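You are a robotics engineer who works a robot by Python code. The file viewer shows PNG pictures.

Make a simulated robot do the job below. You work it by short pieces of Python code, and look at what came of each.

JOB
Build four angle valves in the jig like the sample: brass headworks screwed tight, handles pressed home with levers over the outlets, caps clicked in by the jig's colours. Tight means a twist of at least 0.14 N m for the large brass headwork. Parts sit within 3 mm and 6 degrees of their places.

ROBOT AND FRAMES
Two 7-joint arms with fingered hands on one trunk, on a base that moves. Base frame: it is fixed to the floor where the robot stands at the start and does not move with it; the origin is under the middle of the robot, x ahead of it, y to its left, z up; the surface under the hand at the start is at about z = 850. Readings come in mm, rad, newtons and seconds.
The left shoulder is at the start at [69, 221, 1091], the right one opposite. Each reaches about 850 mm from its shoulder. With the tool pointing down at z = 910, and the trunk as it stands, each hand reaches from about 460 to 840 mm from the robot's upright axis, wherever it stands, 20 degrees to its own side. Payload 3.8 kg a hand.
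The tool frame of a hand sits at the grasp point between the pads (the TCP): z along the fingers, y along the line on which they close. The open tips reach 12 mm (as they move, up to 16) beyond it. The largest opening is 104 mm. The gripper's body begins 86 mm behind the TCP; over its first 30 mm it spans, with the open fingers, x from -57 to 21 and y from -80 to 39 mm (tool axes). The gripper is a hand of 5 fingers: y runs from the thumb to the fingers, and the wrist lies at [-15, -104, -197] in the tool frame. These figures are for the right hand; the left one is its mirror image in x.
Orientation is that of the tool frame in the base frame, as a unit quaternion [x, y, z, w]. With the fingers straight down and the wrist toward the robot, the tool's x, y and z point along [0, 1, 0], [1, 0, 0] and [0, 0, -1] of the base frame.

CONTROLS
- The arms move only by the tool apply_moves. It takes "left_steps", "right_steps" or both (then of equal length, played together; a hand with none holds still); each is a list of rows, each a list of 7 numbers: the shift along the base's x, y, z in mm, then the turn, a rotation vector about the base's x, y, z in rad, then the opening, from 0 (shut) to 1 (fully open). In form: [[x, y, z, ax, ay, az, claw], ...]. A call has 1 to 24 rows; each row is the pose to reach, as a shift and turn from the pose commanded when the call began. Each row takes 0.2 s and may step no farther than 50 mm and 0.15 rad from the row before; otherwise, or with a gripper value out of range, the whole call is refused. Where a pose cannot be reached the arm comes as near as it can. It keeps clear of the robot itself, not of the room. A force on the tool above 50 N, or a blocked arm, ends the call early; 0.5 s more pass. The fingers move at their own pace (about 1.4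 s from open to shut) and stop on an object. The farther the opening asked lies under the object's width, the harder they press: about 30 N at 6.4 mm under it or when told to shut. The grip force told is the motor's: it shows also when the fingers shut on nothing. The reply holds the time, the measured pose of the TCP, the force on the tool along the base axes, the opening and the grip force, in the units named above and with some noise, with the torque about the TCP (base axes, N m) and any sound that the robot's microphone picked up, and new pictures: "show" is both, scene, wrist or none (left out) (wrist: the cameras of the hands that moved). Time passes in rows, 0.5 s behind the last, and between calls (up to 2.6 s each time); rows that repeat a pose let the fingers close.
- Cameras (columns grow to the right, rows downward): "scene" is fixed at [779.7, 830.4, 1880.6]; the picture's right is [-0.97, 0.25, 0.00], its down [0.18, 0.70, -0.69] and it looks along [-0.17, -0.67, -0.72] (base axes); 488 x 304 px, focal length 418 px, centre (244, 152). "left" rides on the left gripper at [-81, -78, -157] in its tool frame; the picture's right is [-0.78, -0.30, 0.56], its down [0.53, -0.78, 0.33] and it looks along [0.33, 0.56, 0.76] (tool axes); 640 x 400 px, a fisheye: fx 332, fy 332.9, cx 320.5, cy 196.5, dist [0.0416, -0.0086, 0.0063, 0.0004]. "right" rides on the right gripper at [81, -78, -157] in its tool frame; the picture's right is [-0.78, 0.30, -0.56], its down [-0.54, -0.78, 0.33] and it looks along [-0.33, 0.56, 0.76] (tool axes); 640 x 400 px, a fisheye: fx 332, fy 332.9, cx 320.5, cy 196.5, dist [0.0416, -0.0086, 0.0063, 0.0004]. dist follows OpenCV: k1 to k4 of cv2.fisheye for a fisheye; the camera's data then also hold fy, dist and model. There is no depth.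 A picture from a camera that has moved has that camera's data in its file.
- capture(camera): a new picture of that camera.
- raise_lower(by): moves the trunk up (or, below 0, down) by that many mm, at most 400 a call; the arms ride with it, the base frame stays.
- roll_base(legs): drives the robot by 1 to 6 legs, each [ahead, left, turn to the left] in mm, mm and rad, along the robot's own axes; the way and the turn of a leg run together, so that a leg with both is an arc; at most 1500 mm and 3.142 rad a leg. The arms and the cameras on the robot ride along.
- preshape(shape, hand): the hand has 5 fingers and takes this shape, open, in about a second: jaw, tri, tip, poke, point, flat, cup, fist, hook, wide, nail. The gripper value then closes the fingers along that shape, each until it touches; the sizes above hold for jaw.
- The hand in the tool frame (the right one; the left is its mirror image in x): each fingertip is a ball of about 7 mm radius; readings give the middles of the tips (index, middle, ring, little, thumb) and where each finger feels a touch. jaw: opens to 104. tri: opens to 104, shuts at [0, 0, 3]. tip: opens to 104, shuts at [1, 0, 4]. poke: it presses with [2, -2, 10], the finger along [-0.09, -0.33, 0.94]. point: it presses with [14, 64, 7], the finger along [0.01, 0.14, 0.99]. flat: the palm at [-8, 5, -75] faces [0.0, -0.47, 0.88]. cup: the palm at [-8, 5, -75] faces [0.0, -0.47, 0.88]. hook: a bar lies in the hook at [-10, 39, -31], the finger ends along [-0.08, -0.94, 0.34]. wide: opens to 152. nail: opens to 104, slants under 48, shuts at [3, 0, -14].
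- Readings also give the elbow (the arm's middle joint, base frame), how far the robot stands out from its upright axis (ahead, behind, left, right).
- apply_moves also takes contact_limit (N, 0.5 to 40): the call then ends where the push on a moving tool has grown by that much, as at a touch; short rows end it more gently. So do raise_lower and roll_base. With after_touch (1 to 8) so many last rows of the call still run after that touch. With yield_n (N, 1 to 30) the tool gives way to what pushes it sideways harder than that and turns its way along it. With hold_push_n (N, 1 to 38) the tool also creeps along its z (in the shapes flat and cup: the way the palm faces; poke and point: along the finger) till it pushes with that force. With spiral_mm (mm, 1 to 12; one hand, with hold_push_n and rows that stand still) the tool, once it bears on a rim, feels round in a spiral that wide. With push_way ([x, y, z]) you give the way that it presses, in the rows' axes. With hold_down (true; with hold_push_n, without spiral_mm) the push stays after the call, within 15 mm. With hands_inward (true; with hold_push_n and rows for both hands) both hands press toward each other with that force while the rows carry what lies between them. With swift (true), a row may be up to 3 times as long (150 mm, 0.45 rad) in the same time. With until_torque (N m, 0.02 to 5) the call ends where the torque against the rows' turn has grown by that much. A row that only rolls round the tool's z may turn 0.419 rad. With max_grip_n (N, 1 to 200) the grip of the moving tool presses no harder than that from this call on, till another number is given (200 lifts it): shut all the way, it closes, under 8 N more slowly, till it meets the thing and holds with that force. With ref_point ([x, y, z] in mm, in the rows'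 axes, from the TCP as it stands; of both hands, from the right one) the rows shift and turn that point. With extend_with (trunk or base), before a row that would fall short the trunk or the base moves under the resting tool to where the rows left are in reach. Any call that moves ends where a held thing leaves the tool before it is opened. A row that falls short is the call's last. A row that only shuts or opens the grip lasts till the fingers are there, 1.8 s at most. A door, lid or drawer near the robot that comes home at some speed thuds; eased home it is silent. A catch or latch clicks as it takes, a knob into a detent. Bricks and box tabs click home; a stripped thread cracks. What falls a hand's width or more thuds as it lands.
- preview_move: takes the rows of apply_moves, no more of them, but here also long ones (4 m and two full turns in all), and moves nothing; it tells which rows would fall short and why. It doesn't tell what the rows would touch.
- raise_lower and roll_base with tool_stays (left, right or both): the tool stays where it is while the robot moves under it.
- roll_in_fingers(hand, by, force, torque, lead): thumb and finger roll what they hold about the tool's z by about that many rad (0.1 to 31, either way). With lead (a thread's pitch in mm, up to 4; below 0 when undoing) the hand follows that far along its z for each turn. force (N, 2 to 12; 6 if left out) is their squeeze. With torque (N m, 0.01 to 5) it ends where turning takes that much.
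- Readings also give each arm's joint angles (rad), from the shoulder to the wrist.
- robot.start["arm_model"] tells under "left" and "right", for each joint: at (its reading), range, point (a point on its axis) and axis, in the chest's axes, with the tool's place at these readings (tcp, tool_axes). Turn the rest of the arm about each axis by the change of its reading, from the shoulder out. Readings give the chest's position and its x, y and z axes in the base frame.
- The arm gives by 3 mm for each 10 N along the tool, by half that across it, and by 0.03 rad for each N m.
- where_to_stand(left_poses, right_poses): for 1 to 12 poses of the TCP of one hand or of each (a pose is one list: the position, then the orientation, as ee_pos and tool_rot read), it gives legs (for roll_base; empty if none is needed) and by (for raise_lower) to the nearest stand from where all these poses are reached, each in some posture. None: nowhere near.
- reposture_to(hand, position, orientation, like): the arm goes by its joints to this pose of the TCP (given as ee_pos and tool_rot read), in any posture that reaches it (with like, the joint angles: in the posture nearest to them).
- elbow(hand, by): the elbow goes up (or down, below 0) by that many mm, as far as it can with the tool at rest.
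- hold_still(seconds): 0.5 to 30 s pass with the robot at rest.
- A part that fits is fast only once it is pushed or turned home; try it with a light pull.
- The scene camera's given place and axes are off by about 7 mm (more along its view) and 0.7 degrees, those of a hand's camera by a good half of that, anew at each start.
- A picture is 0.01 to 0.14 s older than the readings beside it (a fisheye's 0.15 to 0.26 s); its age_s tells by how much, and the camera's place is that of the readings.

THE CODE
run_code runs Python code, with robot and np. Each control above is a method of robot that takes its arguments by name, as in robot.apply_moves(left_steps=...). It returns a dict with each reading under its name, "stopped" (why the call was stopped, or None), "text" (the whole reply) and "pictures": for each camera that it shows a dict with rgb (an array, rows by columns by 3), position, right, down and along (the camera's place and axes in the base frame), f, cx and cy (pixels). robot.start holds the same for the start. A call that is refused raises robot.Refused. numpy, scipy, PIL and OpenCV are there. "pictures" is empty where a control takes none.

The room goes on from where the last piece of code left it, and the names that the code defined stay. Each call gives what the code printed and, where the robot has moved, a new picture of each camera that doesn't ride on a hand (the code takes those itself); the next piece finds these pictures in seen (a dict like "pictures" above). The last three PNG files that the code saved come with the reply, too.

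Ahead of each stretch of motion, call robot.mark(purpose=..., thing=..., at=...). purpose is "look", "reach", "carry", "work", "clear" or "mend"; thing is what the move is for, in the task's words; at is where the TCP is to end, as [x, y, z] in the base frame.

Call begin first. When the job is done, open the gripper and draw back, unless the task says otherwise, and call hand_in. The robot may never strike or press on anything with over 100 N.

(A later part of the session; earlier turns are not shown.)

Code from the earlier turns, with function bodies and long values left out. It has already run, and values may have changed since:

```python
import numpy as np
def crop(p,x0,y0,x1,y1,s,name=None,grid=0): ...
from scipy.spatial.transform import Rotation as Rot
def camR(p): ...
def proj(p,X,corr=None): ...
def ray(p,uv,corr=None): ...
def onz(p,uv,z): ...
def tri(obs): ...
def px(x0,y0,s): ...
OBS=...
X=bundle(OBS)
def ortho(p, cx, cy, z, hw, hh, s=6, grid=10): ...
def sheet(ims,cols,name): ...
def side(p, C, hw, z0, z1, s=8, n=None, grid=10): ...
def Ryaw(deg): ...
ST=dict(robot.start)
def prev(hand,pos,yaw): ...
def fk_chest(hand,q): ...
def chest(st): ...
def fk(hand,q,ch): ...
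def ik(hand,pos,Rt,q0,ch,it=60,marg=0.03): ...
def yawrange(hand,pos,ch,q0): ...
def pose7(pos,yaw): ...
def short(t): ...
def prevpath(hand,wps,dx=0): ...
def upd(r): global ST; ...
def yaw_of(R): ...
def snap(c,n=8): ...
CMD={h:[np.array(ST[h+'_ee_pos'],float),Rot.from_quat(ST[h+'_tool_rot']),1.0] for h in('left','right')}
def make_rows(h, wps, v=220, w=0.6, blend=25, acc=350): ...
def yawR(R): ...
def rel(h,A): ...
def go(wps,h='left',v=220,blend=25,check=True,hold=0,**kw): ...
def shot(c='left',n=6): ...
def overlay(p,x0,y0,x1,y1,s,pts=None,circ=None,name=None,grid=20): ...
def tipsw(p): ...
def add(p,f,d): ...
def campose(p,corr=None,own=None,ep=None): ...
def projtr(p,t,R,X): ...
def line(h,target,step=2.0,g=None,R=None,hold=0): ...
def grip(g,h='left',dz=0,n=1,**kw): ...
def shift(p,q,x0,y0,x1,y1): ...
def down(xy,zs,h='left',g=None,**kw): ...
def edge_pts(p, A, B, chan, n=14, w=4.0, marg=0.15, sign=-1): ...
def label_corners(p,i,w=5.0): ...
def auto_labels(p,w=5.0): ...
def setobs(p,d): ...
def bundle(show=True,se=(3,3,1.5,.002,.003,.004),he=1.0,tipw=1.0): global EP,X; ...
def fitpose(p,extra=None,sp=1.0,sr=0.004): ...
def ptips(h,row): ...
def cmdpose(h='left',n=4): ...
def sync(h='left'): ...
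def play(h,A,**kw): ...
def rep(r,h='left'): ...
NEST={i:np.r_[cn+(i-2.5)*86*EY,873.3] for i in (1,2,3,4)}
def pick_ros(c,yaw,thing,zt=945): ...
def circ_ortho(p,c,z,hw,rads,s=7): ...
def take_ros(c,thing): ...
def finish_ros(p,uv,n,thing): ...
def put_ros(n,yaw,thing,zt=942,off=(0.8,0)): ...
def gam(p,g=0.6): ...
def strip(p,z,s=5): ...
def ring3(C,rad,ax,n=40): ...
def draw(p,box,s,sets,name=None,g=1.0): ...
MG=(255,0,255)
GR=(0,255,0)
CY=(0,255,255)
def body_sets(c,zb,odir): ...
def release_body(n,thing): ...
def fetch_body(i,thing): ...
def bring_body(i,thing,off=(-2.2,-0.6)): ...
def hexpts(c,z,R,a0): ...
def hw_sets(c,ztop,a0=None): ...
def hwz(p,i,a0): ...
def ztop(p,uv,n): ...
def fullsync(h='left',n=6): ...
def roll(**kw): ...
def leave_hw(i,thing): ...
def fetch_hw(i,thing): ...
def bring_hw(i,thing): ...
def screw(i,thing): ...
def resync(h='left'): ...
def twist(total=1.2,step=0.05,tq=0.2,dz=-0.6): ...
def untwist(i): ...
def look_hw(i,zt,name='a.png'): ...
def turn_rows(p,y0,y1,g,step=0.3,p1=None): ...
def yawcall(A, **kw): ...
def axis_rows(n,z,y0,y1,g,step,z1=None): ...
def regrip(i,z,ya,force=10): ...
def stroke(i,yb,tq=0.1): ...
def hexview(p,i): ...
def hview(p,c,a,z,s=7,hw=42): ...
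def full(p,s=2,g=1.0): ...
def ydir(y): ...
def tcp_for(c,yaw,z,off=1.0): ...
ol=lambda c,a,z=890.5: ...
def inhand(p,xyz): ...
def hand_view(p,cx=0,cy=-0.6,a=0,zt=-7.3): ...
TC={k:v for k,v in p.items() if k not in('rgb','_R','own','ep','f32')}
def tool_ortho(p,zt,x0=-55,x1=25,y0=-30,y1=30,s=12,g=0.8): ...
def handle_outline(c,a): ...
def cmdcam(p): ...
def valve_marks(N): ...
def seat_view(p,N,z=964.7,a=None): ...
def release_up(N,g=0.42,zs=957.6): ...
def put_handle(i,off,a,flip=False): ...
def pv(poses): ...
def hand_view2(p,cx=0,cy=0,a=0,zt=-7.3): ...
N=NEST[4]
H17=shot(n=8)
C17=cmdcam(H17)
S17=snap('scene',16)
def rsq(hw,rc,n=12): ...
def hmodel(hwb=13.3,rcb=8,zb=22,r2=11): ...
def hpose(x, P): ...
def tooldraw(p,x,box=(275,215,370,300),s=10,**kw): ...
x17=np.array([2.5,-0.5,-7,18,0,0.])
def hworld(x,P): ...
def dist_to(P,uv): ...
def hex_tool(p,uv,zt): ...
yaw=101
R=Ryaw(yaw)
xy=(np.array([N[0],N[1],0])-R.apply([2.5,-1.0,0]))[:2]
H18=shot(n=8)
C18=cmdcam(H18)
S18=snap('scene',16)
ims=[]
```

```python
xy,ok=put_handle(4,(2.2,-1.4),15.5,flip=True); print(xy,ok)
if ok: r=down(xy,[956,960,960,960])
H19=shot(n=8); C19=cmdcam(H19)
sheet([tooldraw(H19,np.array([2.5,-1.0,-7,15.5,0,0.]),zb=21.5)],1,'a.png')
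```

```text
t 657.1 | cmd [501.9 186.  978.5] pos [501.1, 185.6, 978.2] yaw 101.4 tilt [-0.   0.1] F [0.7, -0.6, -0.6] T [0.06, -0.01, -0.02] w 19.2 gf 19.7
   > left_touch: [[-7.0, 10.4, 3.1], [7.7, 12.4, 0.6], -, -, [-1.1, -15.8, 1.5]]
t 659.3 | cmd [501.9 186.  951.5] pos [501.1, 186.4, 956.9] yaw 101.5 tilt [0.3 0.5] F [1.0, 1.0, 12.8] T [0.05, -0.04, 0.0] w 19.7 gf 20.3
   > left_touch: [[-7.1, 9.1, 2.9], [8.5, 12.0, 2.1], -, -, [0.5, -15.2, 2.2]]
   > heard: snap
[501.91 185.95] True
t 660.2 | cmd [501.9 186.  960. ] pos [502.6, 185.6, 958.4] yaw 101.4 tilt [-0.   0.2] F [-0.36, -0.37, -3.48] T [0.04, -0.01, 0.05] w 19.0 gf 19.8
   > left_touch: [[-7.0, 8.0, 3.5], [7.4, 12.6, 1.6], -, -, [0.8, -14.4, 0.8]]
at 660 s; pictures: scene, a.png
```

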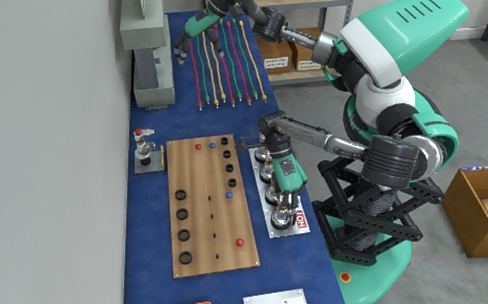

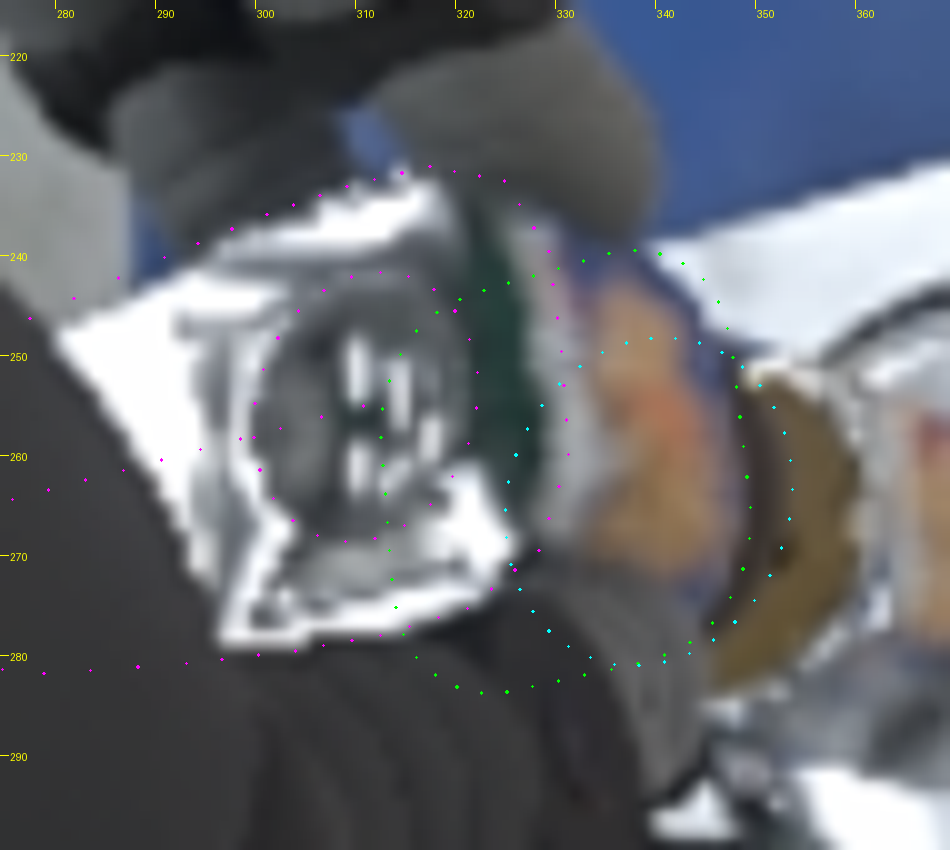

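```python
robot.mark(purpose='clear',thing='handle on the left valve',at=[float(xy[0]),float(xy[1]),995.0])
R=CMD['left'][1]
r=play('left',[(np.r_[xy,957.6],R,0.0),(np.r_[xy,957.6],R,0.42)])
r=go([(np.r_[xy,995],None,None)])
c=X['capR2']
robot.mark(purpose='reach',thing='red cap for the left valve',at=[float(c[0]),float(c[1]),862.0])
r=upd(robot.preshape(shape='nail',hand='left')); CMD['left'][2]=1.0; sync(); rep(r); print(r['left_fingertips'])
r=go([([570,205,995],60,0.6),([c[0]-3,c[1],920],0,0.32),([c[0],c[1],890],0,0.32)],v=200,blend=12,hold=2)
K1=shot(n=8); CK1=cmdcam(K1); print(K1['tips'])
draw(CK1,(270,190,410,330),7,[(ring3(c,11,[0,0,1],30),MG),(CMD['left'][0]+CMD['left'][1].apply(K1['tips']),GR)],'a.png',g=0.8); full(K1).save('b.png')
```

```text
t 662.1 | cmd [501.9 186.  957.6] pos [501.9, 185.3, 957.0] yaw 101.4 tilt [0.1 0.2] F [-0.1, -0.6, -0.2] T [-0.04, 0.0, 0.04] w 43.8 gf 0.0
t 663.6 | cmd [501.9 186.  995. ] pos [502.9, 185.9, 995.1] yaw 101.4 tilt [0.1 0.2] F [-0.6, 0.1, -0.1] T [0.0, -0.02, 0.02] w 43.5 gf 0.0
t 664.5 | cmd [501.9 185.8 995.3] pos [502.8, 185.9, 994.9] yaw 101.4 tilt [0.1 0.2] F [0.7, -0.1, -0.3] T [0.01, 0.03, 0.01] w 90.5 gf 0.0
[[0.0, 57.8, 2.2], [8.0, -4.7, -43.0], [24.9, -6.9, -56.0], [35.5, -7.4, -61.9], [0.3, -58.1, 2.1]]
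t 668.9 | cmd [632.7 226.2 890. ] pos [632.3, 226.2, 889.0] yaw 0.3 tilt [ 0.  -0.2] F [-0.24, -0.26, -0.18] T [0.01, 0.0, 0.01] w 34.3 gf 0.1
[[ -1.2  23.9 -14.2]
 [  9.3  -5.1 -47.5]
 [ 25.1  -6.2 -54.8]
 [ 35.5  -7.4 -61.9]
 [ -1.6 -25.4 -14.7]]
at 669 s; pictures: scene, a.png, b.png
```

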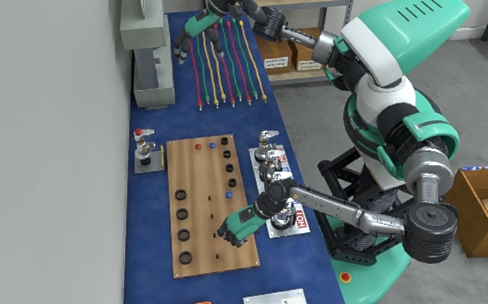

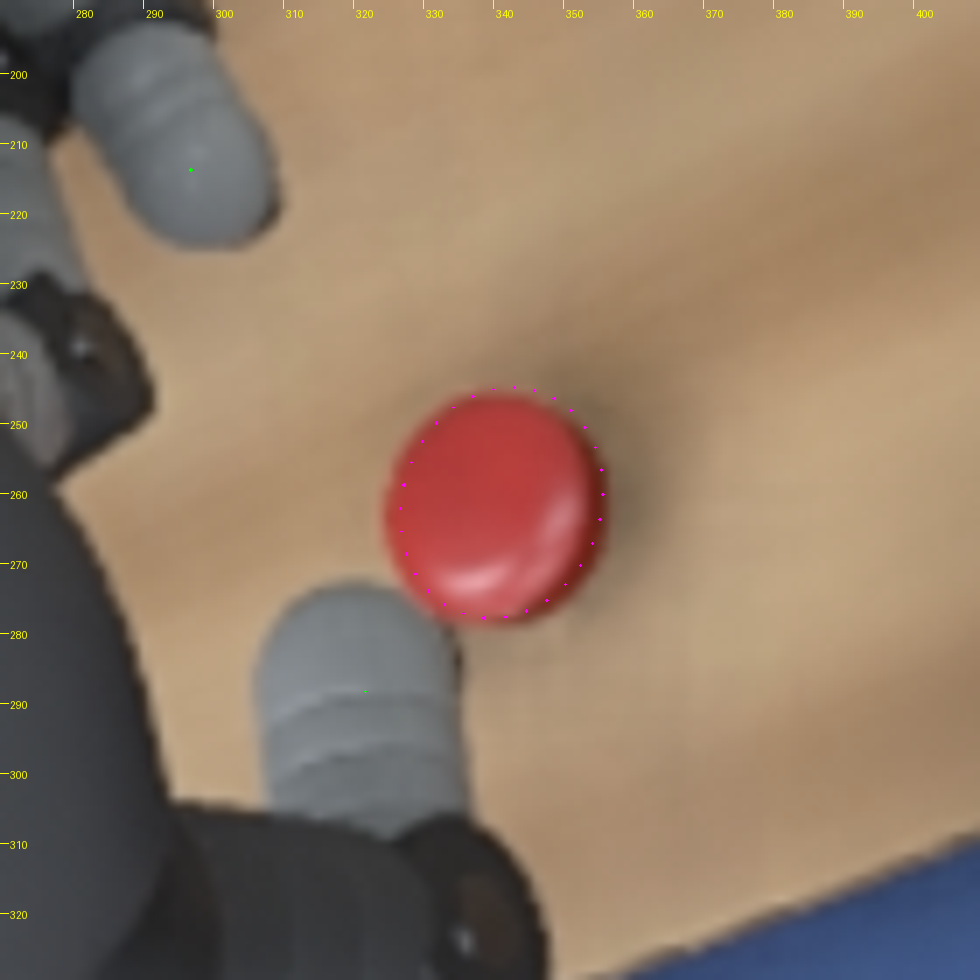

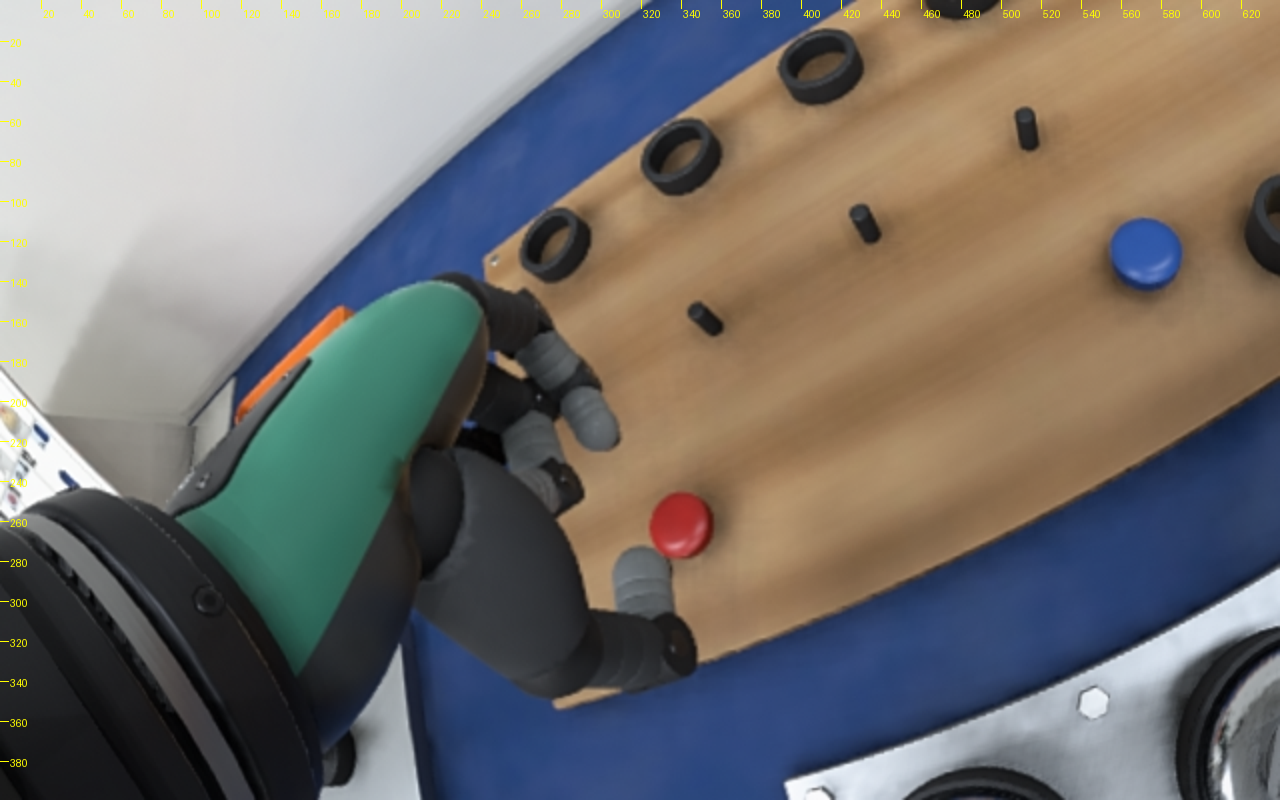

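```python
def cap_tcp(c,yaw,z): return np.r_[(np.array([c[0],c[1],0])-Ryaw(yaw).apply([-2.0,-0.7,0]))[:2],z]
cc=np.array([632.5,227.0,865.7]); T=cap_tcp(cc,0,856)
r=go([(np.r_[T[:2],872],None,None),(T,None,0.31)],v=80,blend=4)
r=grip(0.31,n=3,hold_push_n=3)
K2=shot(n=6); print(K2['tips'])
draw(cmdcam(K2),(270,190,410,330),7,[(ring3(cc,11,[0,0,1],30),MG),(CMD['left'][0]+CMD['left'][1].apply(K2['tips']),GR)],'a.png',g=0.8)
```

```text
t 670.1 | cmd [633.2 229.  856. ] pos [633.5, 228.2, 854.9] yaw 0.3 tilt [ 0.1 -0.2] F [0.7, -0.2, -0.9] T [0.01, -0.01, 0.0] w 32.4 gf 0.1
t 671.3 | cmd [632.6 229.  851.9] pos [633.0, 229.6, 851.7] yaw 0.3 tilt [ 0.1 -0.2] F [0.1, -0.17, -0.22] T [0.0, 0.03, 0.02] w 32.4 gf 0.0
   > left_touch: [[-4.7, 19.5, -5.2], -, -, -, -]
[[ -1.8  23.9 -14. ]
 [  9.3  -5.1 -47.5]
 [ 25.1  -6.2 -54.8]
 [ 35.5  -7.4 -61.9]
 [ -1.5 -23.3 -14.7]]
at 671 s; pictures: scene, a.png
```

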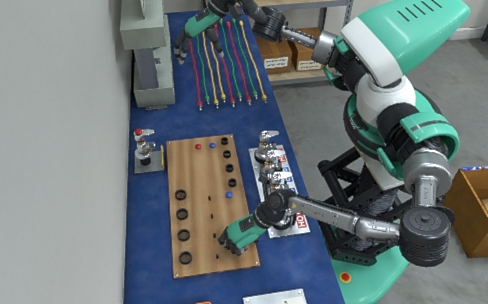

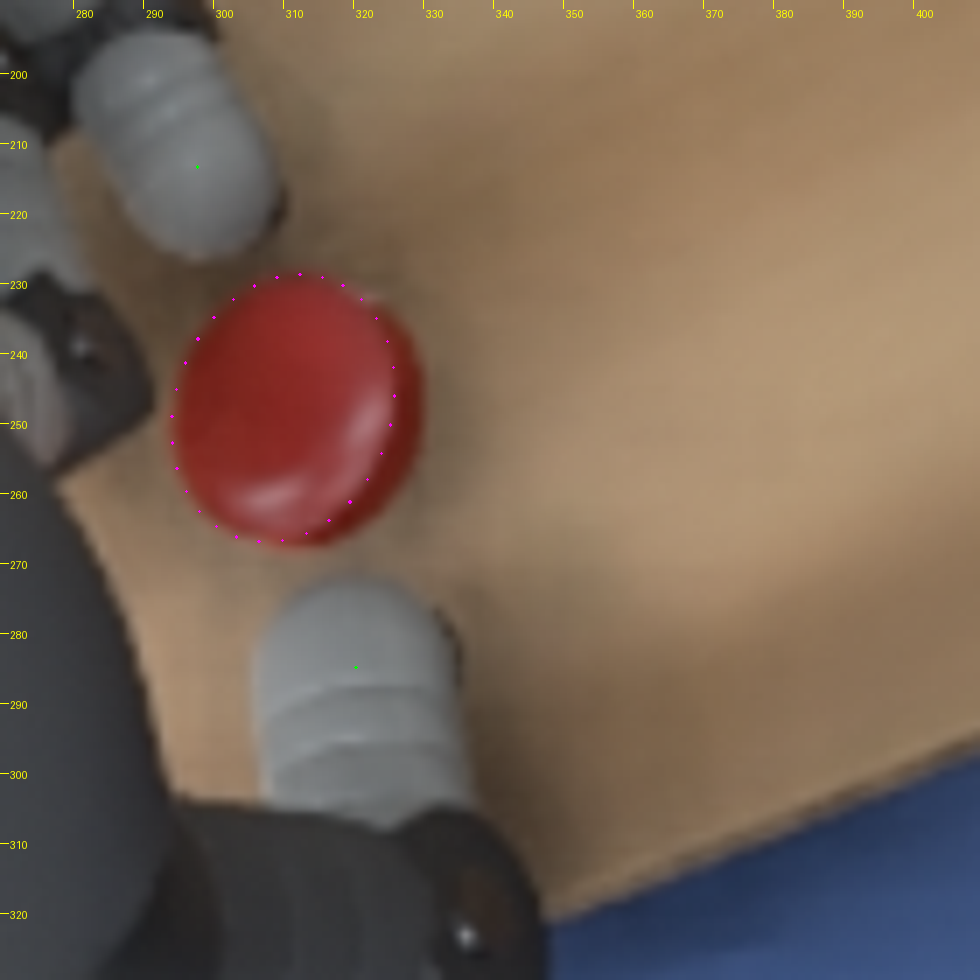

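```python
r=grip(0.0,n=6,max_grip_n=5,hold_push_n=3)
K3=shot(n=6); print(K3['tips'])
def capdraw(p,ctr,tilt=(0,0),box=(275,205,355,295),s=10):
    q=dict(TC); q['rgb']=p['rgb']; q['f32']=p['f32']; n=Rot.from_rotvec(np.radians([tilt[0],tilt[1],0])).apply([0,0,1.]); ctr=np.array(ctr,float)
    return draw(q,box,s,[(ring3(ctr,10.7,n,36),MG),(ring3(ctr+5*n,11,n,36),CY),(p['tips'][[0,4]],GR)],g=0.8)
sheet([capdraw(K2,[-2,-0.3,-13.8]),capdraw(K3,[-2,-0.3,-14.5])],2,'a.png')
```

```text
t 673.8 | cmd [632.8 229.3 849.7] pos [633.5, 229.1, 851.2] yaw 0.3 tilt [ 0.2 -0.4] F [-0.65, 0.18, 3.2] T [0.0, -0.02, 0.01] w 16.4 gf 5.1
   > left_touch: [[-3.2, 11.4, -13.5], -, -, -, [-3.0, -11.4, -15.4]]
[[ -3.5  15.1 -13.7]
 [  8.5  -3.  -57.2]
 [ 24.4  -5.8 -63.7]
 [ 35.9  -5.6 -68.4]
 [ -3.2 -17.  -14.8]]
at 674 s; pictures: scene, a.png
```

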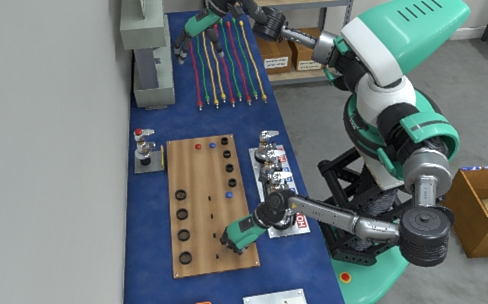

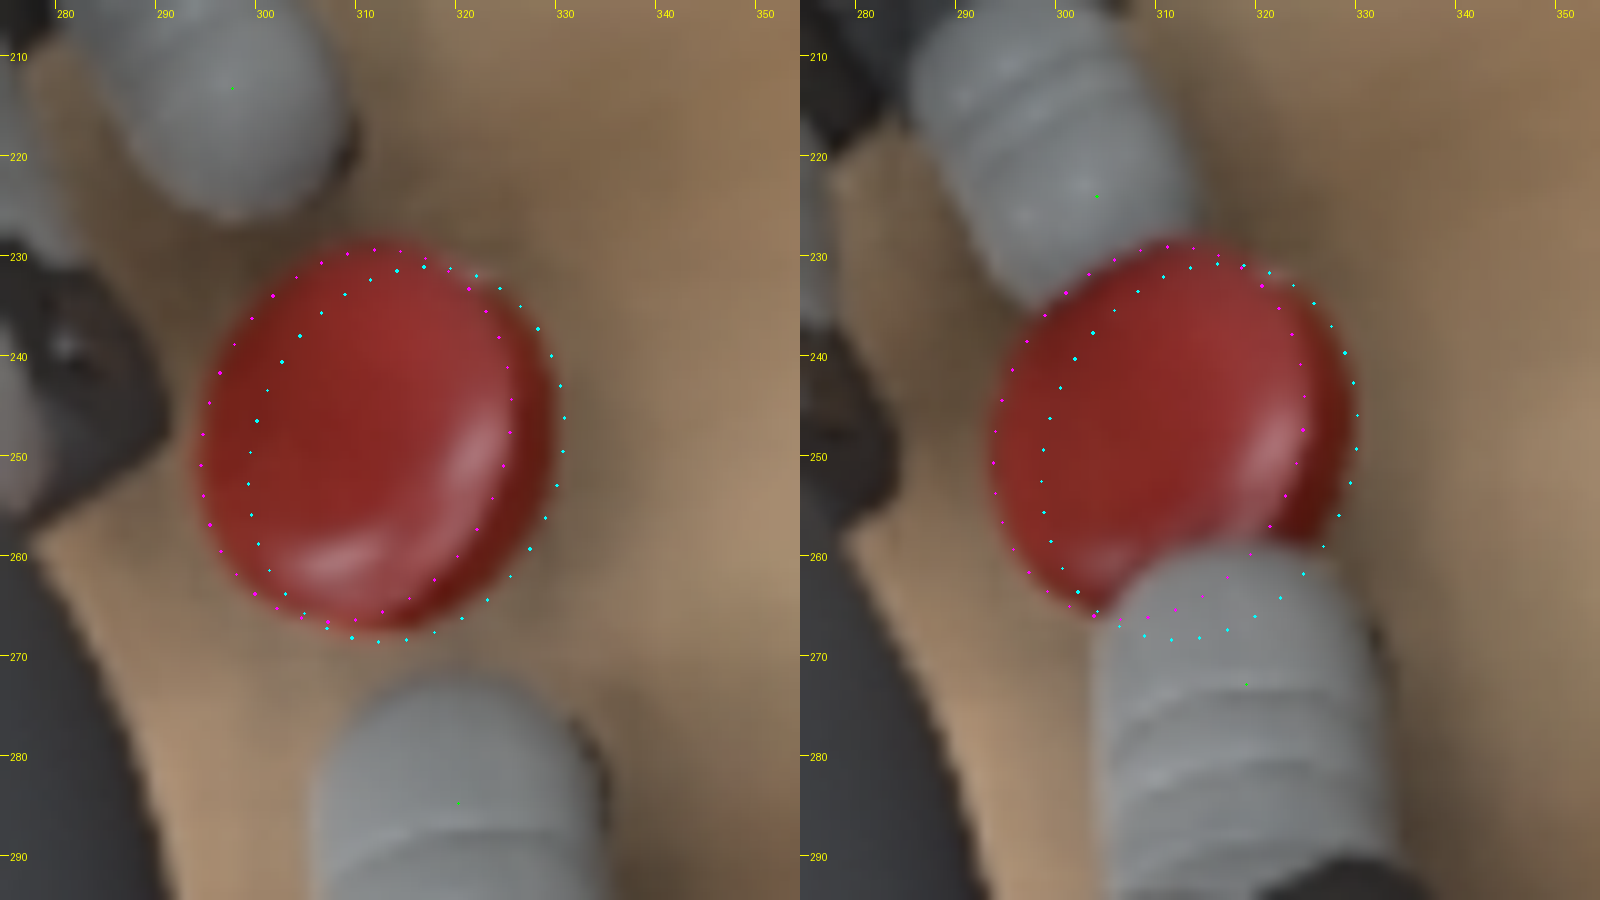

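```python
N=NEST[4]; YC=-90.0
def cap_xy(N,yaw,off): return (np.array([N[0],N[1],0])-Ryaw(yaw).apply([off[0],off[1],0]))[:2]
xy=cap_xy(N,YC,(-2,-0.3))
robot.mark(purpose='carry',thing='red cap onto the left valve',at=[float(xy[0]),float(xy[1]),957.0])
p0=CMD['left'][0].copy()
r=down(p0,[857,865,873,881])
assert ST['left_grip_width']>10
r=go([([622,225,935],-15,None),([565,203,990],-60,None),(np.r_[xy,987],YC,None),(np.r_[xy,972],YC,None)],v=200,blend=15,hold=2)
K4=shot(n=8); setobs(K4,auto_labels(K4)); fitpose(K4); CK4=cmdcam(K4); print(K4['tips'])
sheet([capdraw(K4,[-2,-0.3,-14.5]),seat_view(K4,N,964.7),seat_view(CK4,N,964.7)],3,'a.png'); full(K4).save('b.png')
```

```text
t 675.0 | cmd [632.8 229.3 881. ] pos [633.7, 229.1, 879.8] yaw 0.3 tilt [ 0.1 -0.2] F [-0.4, 0.5, 0.3] T [0.0, -0.02, -0.02] w 16.0 gf 5.1
   > left_touch: [[-3.1, 10.4, -12.9], -, -, -, [-3.0, -11.3, -15.2]]
t 678.9 | cmd [502.  183.9 972. ] pos [501.7, 183.0, 972.1] yaw -89.7 tilt [-0.2 -0.2] F [-0.11, -0.22, -0.03] T [0.01, 0.01, 0.0] w 16.0 gf 5.0
   > left_touch: [[-3.2, 9.3, -13.1], -, -, -, [-2.8, -10.9, -15.5]]
fitpose n 14 [-0.36  0.57  0.51] [0.1  0.06 0.04] rms 0.74
[[ -2.6  14.6 -13.1]
 [  8.5  -3.  -57.2]
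 [ 24.4  -5.8 -63.7]
 [ 35.9  -5.6 -68.4]
 [ -3.2 -17.  -14.8]]
at 679 s; pictures: scene, b.png
```

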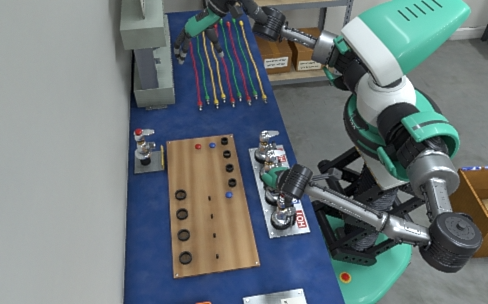

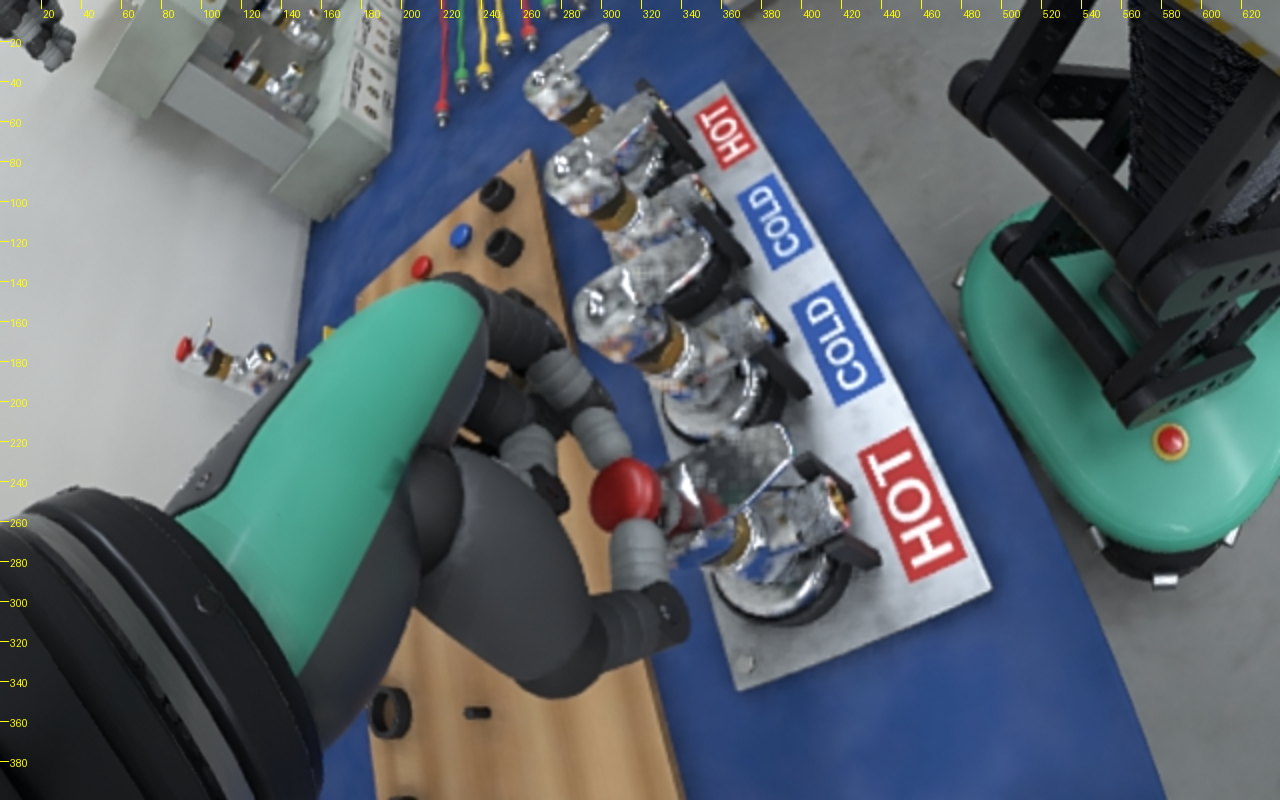

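View /workdir/runs/start0/a.png

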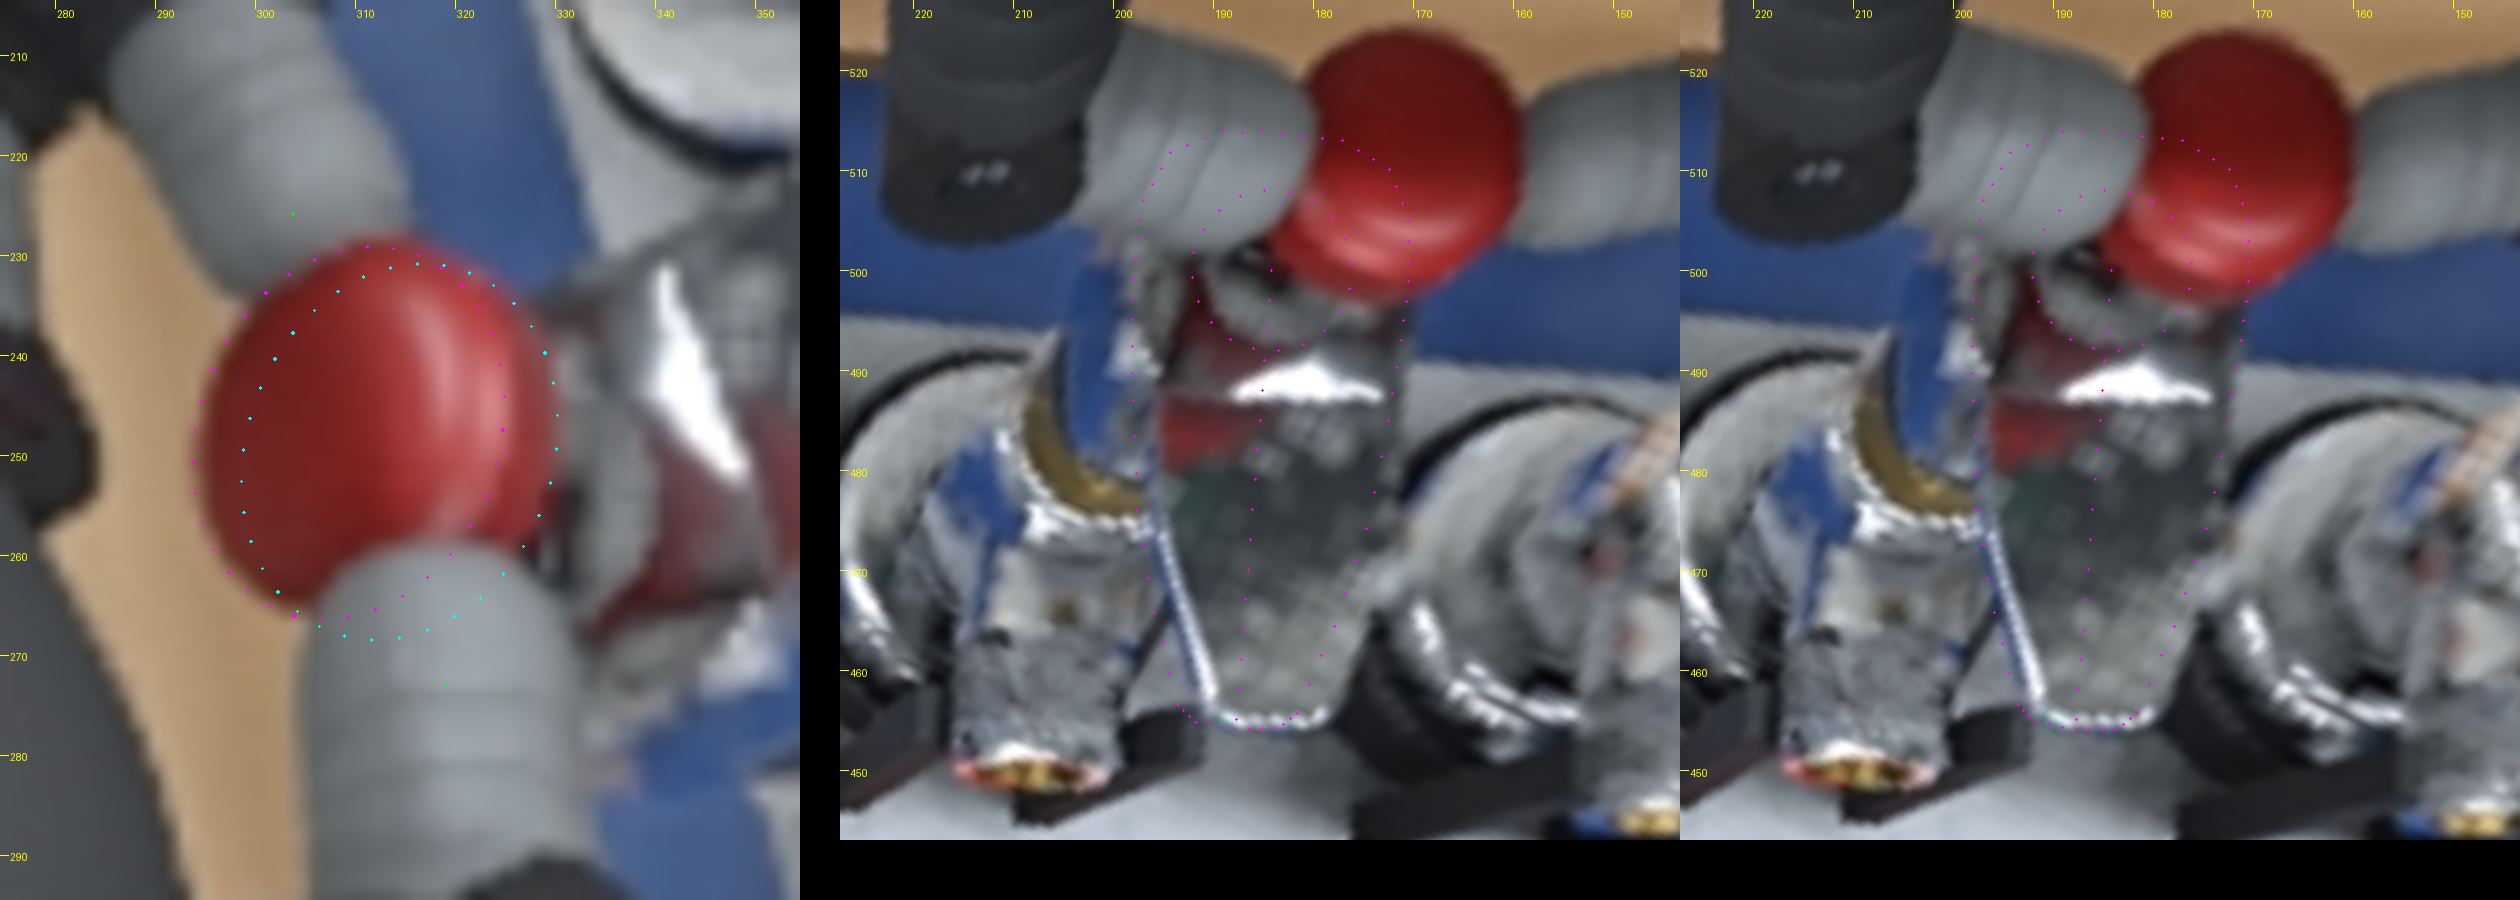

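```python
for n in OBS: OBS[n]=[(q,uv) for q,uv in OBS[n] if q is not K4]
xy=xy+[0.3,0]
r=down(xy,[968,964,961,959,957.5,956,954.5,953],contact_limit=2.5)
K5=shot(n=8); CK5=cmdcam(K5); print(K5['tips'])
sheet([capdraw(K5,[-2,-0.3,-14.5]),seat_view(CK5,N,964.7)],2,'a.png')
```

```text
t 680.7 | cmd [503.  183.6 959.2] pos [502.7, 183.9, 958.8] yaw -89.7 tilt [-0.3 -0.2] F [-0.4, 0.6, 1.9] T [0.01, 0.01, 0.03] w 16.3 gf 5.4
   STOP stopped in row 6 (left hand): the force on the tool changed by as much as was asked; the commanded pose now lies on the row's line, as far along as the tool got
   > left_touch: [[-2.2, 11.7, -12.4], -, -, -, [-3.2, -11.2, -15.3]]
[[ -3.5  14.2 -13.3]
 [  8.5  -3.  -57.2]
 [ 24.4  -5.8 -63.7]
 [ 35.9  -5.6 -68.4]
 [ -3.2 -17.  -14.8]]
at 681 s; pictures: scene, a.png
```

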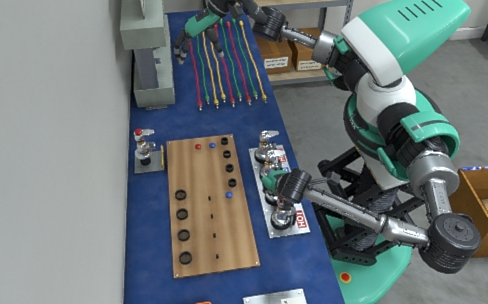

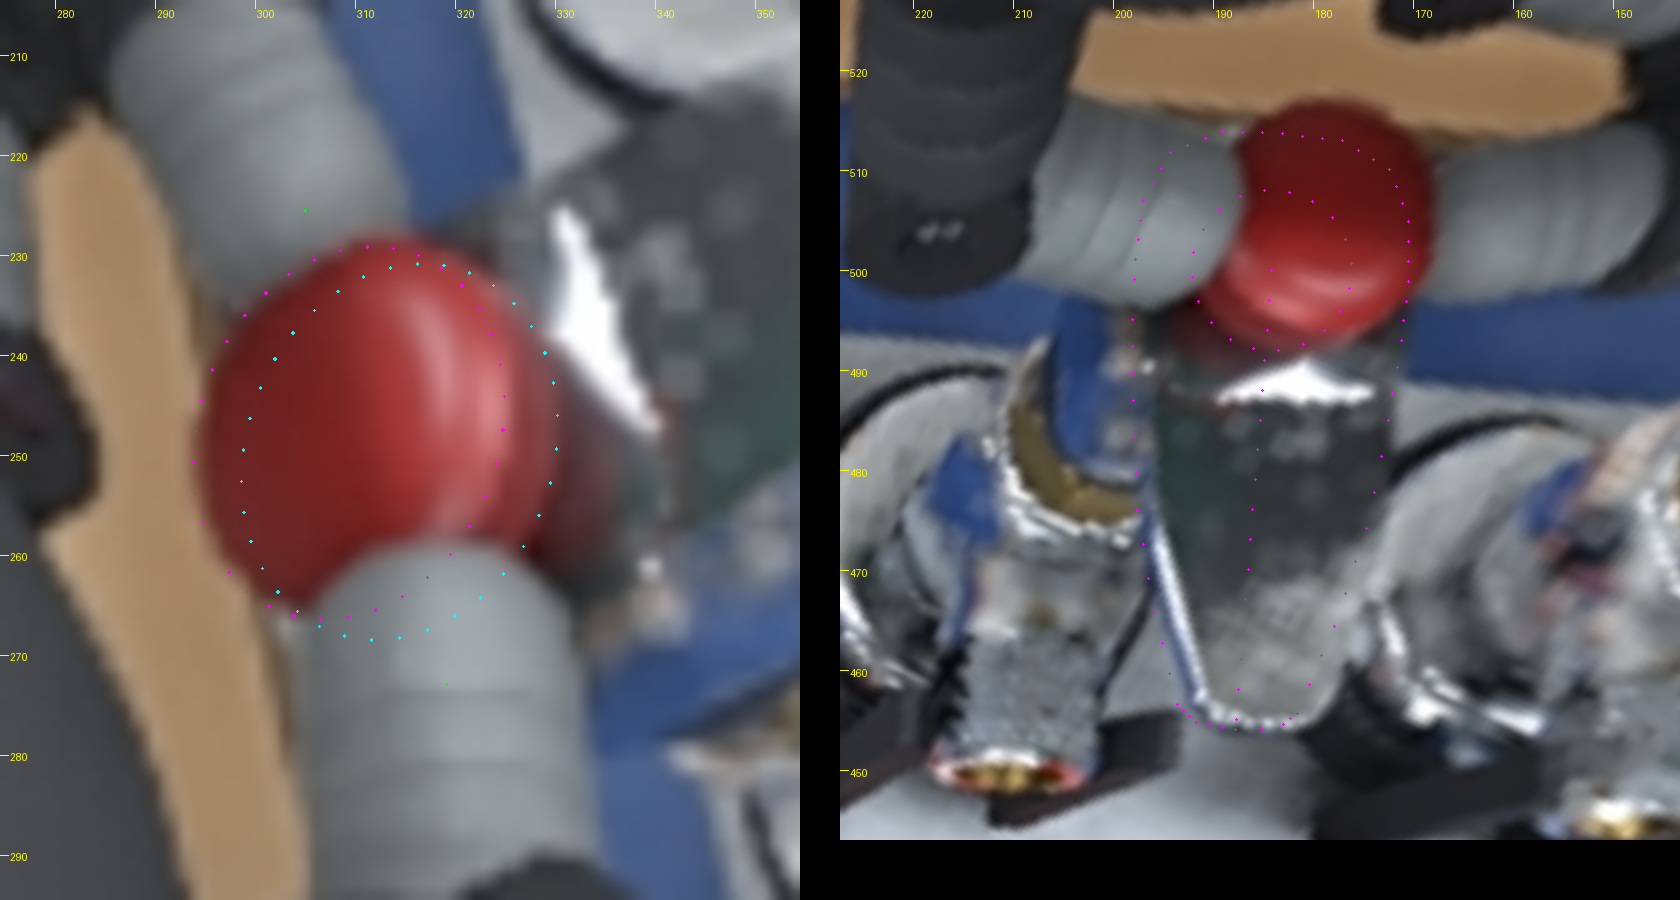

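```python
robot.mark(purpose='work',thing='click the red cap into the left handle',at=[float(xy[0]),float(xy[1]),956.0])
r=down(xy,[958,956.5,955,953.5,952,951],contact_limit=10,max_grip_n=8)
K6=shot(n=8); CK6=cmdcam(K6); print(K6['tips'])
sheet([capdraw(K6,[-2,-0.3,-14.5]),seat_view(K6,N,964.7)],2,'a.png')
```

```text
t 682.5 | cmd [501.9 183.8 957.9] pos [502.6, 183.0, 957.8] yaw -89.4 tilt [ 0.  -0.7] F [-0.2, -0.9, 3.0] T [-0.04, 0.01, 0.01] w 15.4 gf 8.2
   STOP stopped in row 6 (left hand): the force on the tool changed by as much as was asked; the commanded pose now lies on the row's line, as far along as the tool got
   > left_touch: [[-3.1, 11.1, -12.4], -, -, -, [-2.1, -10.9, -14.9]]
[[ -3.5  14.2 -13.3]
 [  9.1  -2.2 -57.5]
 [ 25.   -4.5 -64.1]
 [ 37.4  -4.9 -69.7]
 [ -1.9 -17.  -15.2]]
at 682 s; pictures: scene, a.png
```

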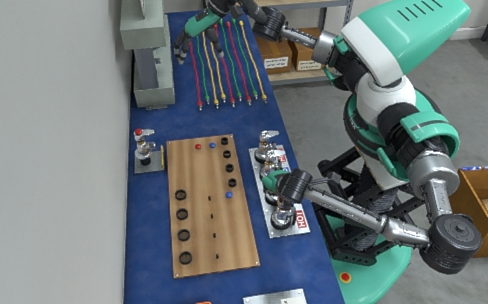

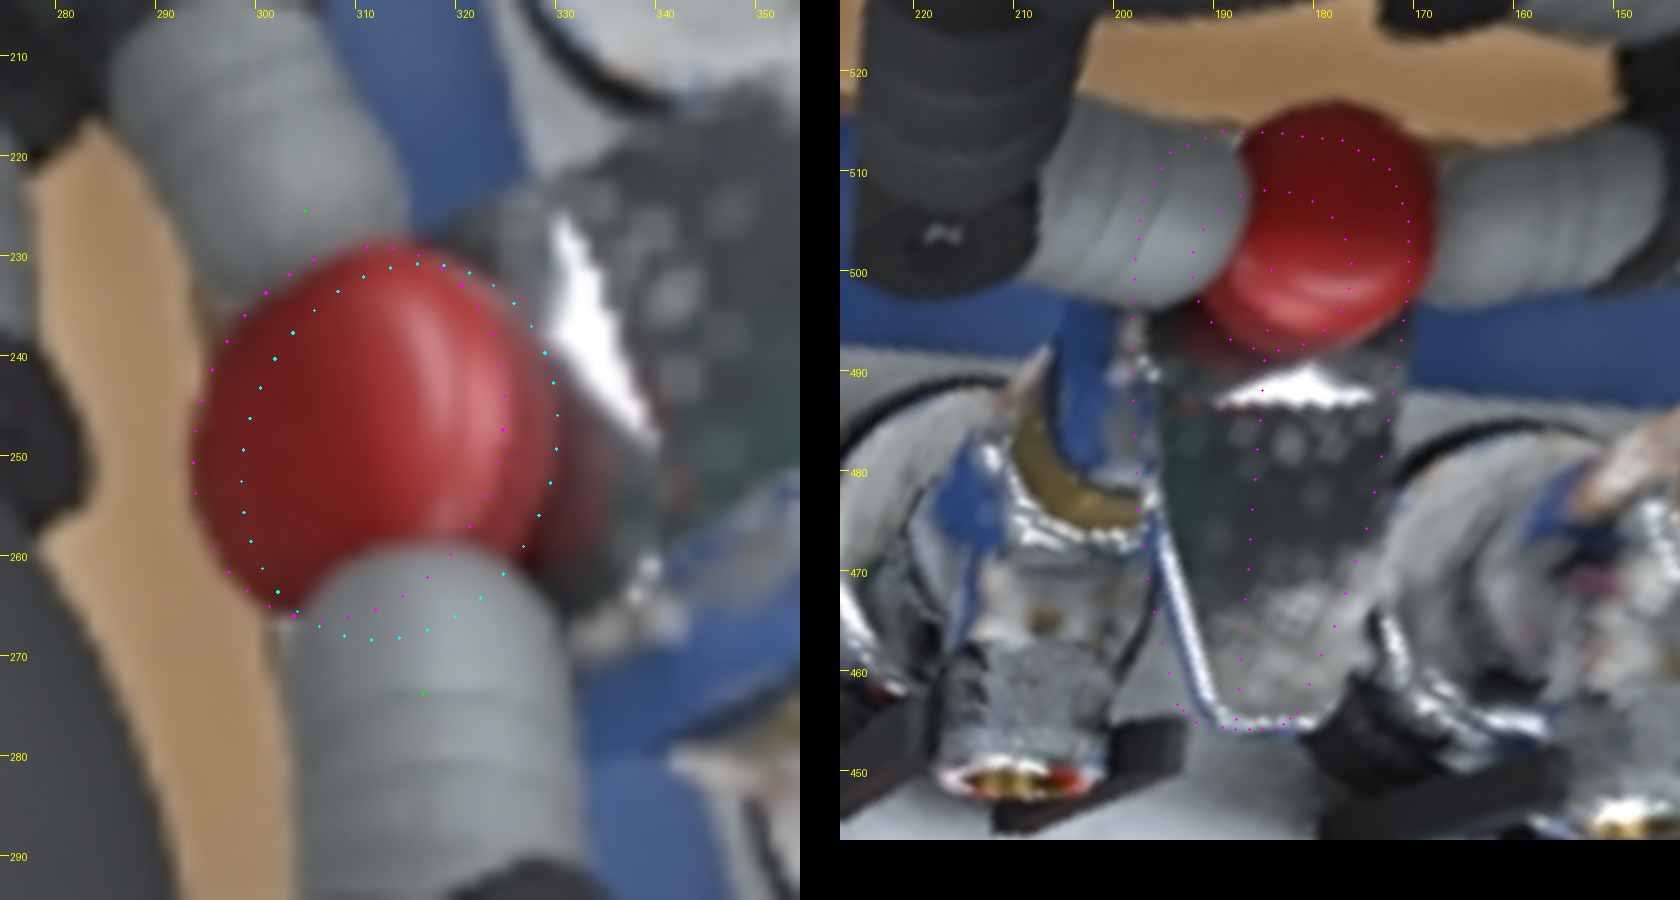

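```python
R=CMD['left'][1]; xy=CMD['left'][0][:2].copy()
r=play('left',[(np.r_[xy,959],R,0.0),(np.r_[xy,959],R,0.30)])
K7=shot(n=6)
xp=cap_xy(N,YC,(-3,-0.5))
r=play('left',[(np.r_[xy,965],R,0.30),(np.r_[xp,972],R,0.28),(np.r_[xp,973],R,0.15),(np.r_[xp,973],R,0.0)],max_grip_n=10)
K8=shot(n=8); CK8=cmdcam(K8); print(K8['tips'])
def cap_marks(N,z=971.0): return [(ring3([N[0],N[1],z],10.7,[0,0,1],36),MG),(ring3([N[0],N[1],z-5],11,[0,0,1],36),CY)]
sheet([capdraw(K7,[-2,-0.3,-13.5]),draw(CK8,(285,205,365,295),10,cap_marks(N,972.5),g=0.8)],2,'a.png')
```

```text
t 684.1 | cmd [501.9 183.8 959. ] pos [501.7, 183.7, 958.5] yaw -89.4 tilt [-0.1 -0.6] F [0.3, 0.1, -0.8] T [0.01, -0.01, 0.01] w 32.2 gf 0.2
t 686.5 | cmd [503.  183.7 973. ] pos [503.1, 183.5, 973.1] yaw -89.4 tilt [-0.1 -0.6] F [0.0, 0.1, 0.3] T [-0.01, 0.01, -0.02] w 0.0 gf 9.2
[[ -4.3   3.7 -12.7]
 [  9.4  -4.  -46.9]
 [ 24.5  -6.7 -54.7]
 [ 36.2  -8.5 -61.9]
 [ -1.9  -7.8 -14.6]]
at 686 s; pictures: scene, a.png
```

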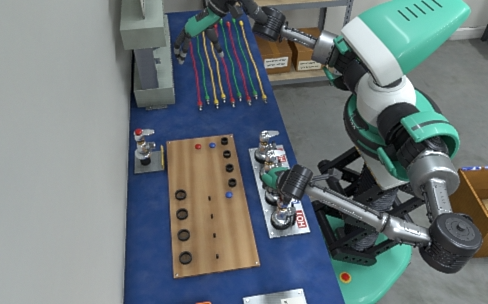

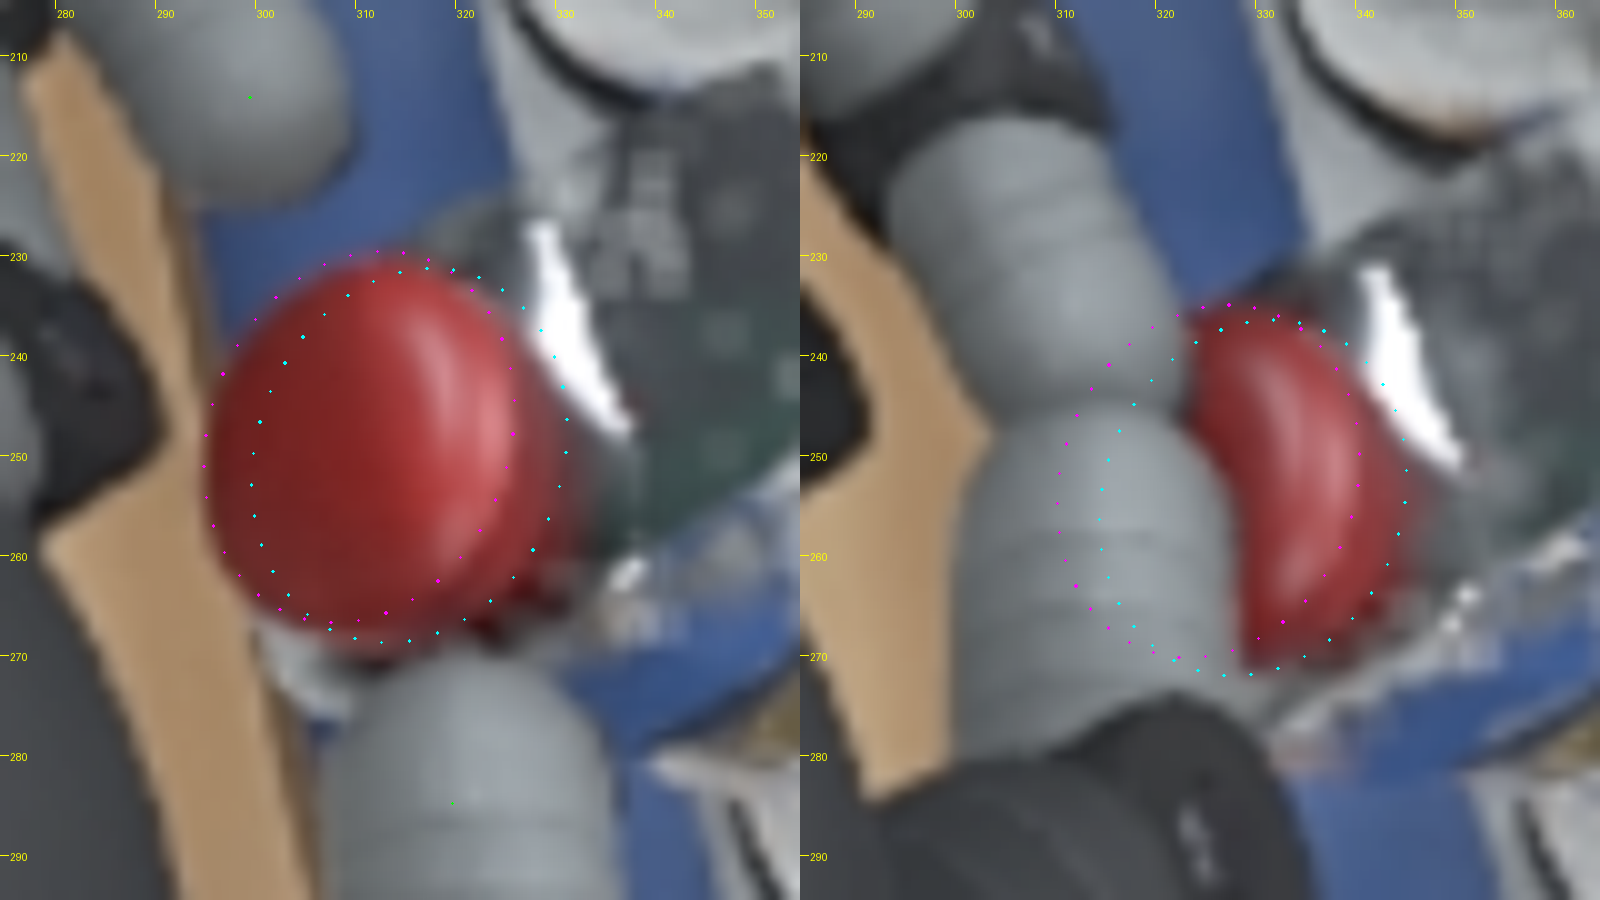

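```python
xp=cap_xy(N,YC,(-3,-1.6))
r=down(xp,[969,966.5,964.5,962.5,960.5,958.5,956.5],contact_limit=16)
K9=shot(n=8); print(K9['tips'])
sheet([draw(K9,(280,205,360,295),10,cap_marks(N,971),g=0.8)],1,'a.png')
```

```text
t 688.7 | cmd [502.9 182.6 963.8] pos [503.1, 182.7, 965.1] yaw -89.5 tilt [ 0.  -0.7] F [-0.5, 0.9, 2.3] T [0.03, 0.0, 0.02] w 0.0 gf 9.6
   STOP stopped in row 7 (left hand): the force on the tool changed by as much as was asked; the commanded pose now lies on the row's line, as far along as the tool got
   > heard: snap
[[ -4.1   3.  -15.6]
 [  9.1  -2.3 -59.2]
 [ 24.9  -4.8 -64.3]
 [ 37.2  -5.7 -70.3]
 [ -1.   -7.5 -16.1]]
at 689 s; pictures: scene, a.png
```

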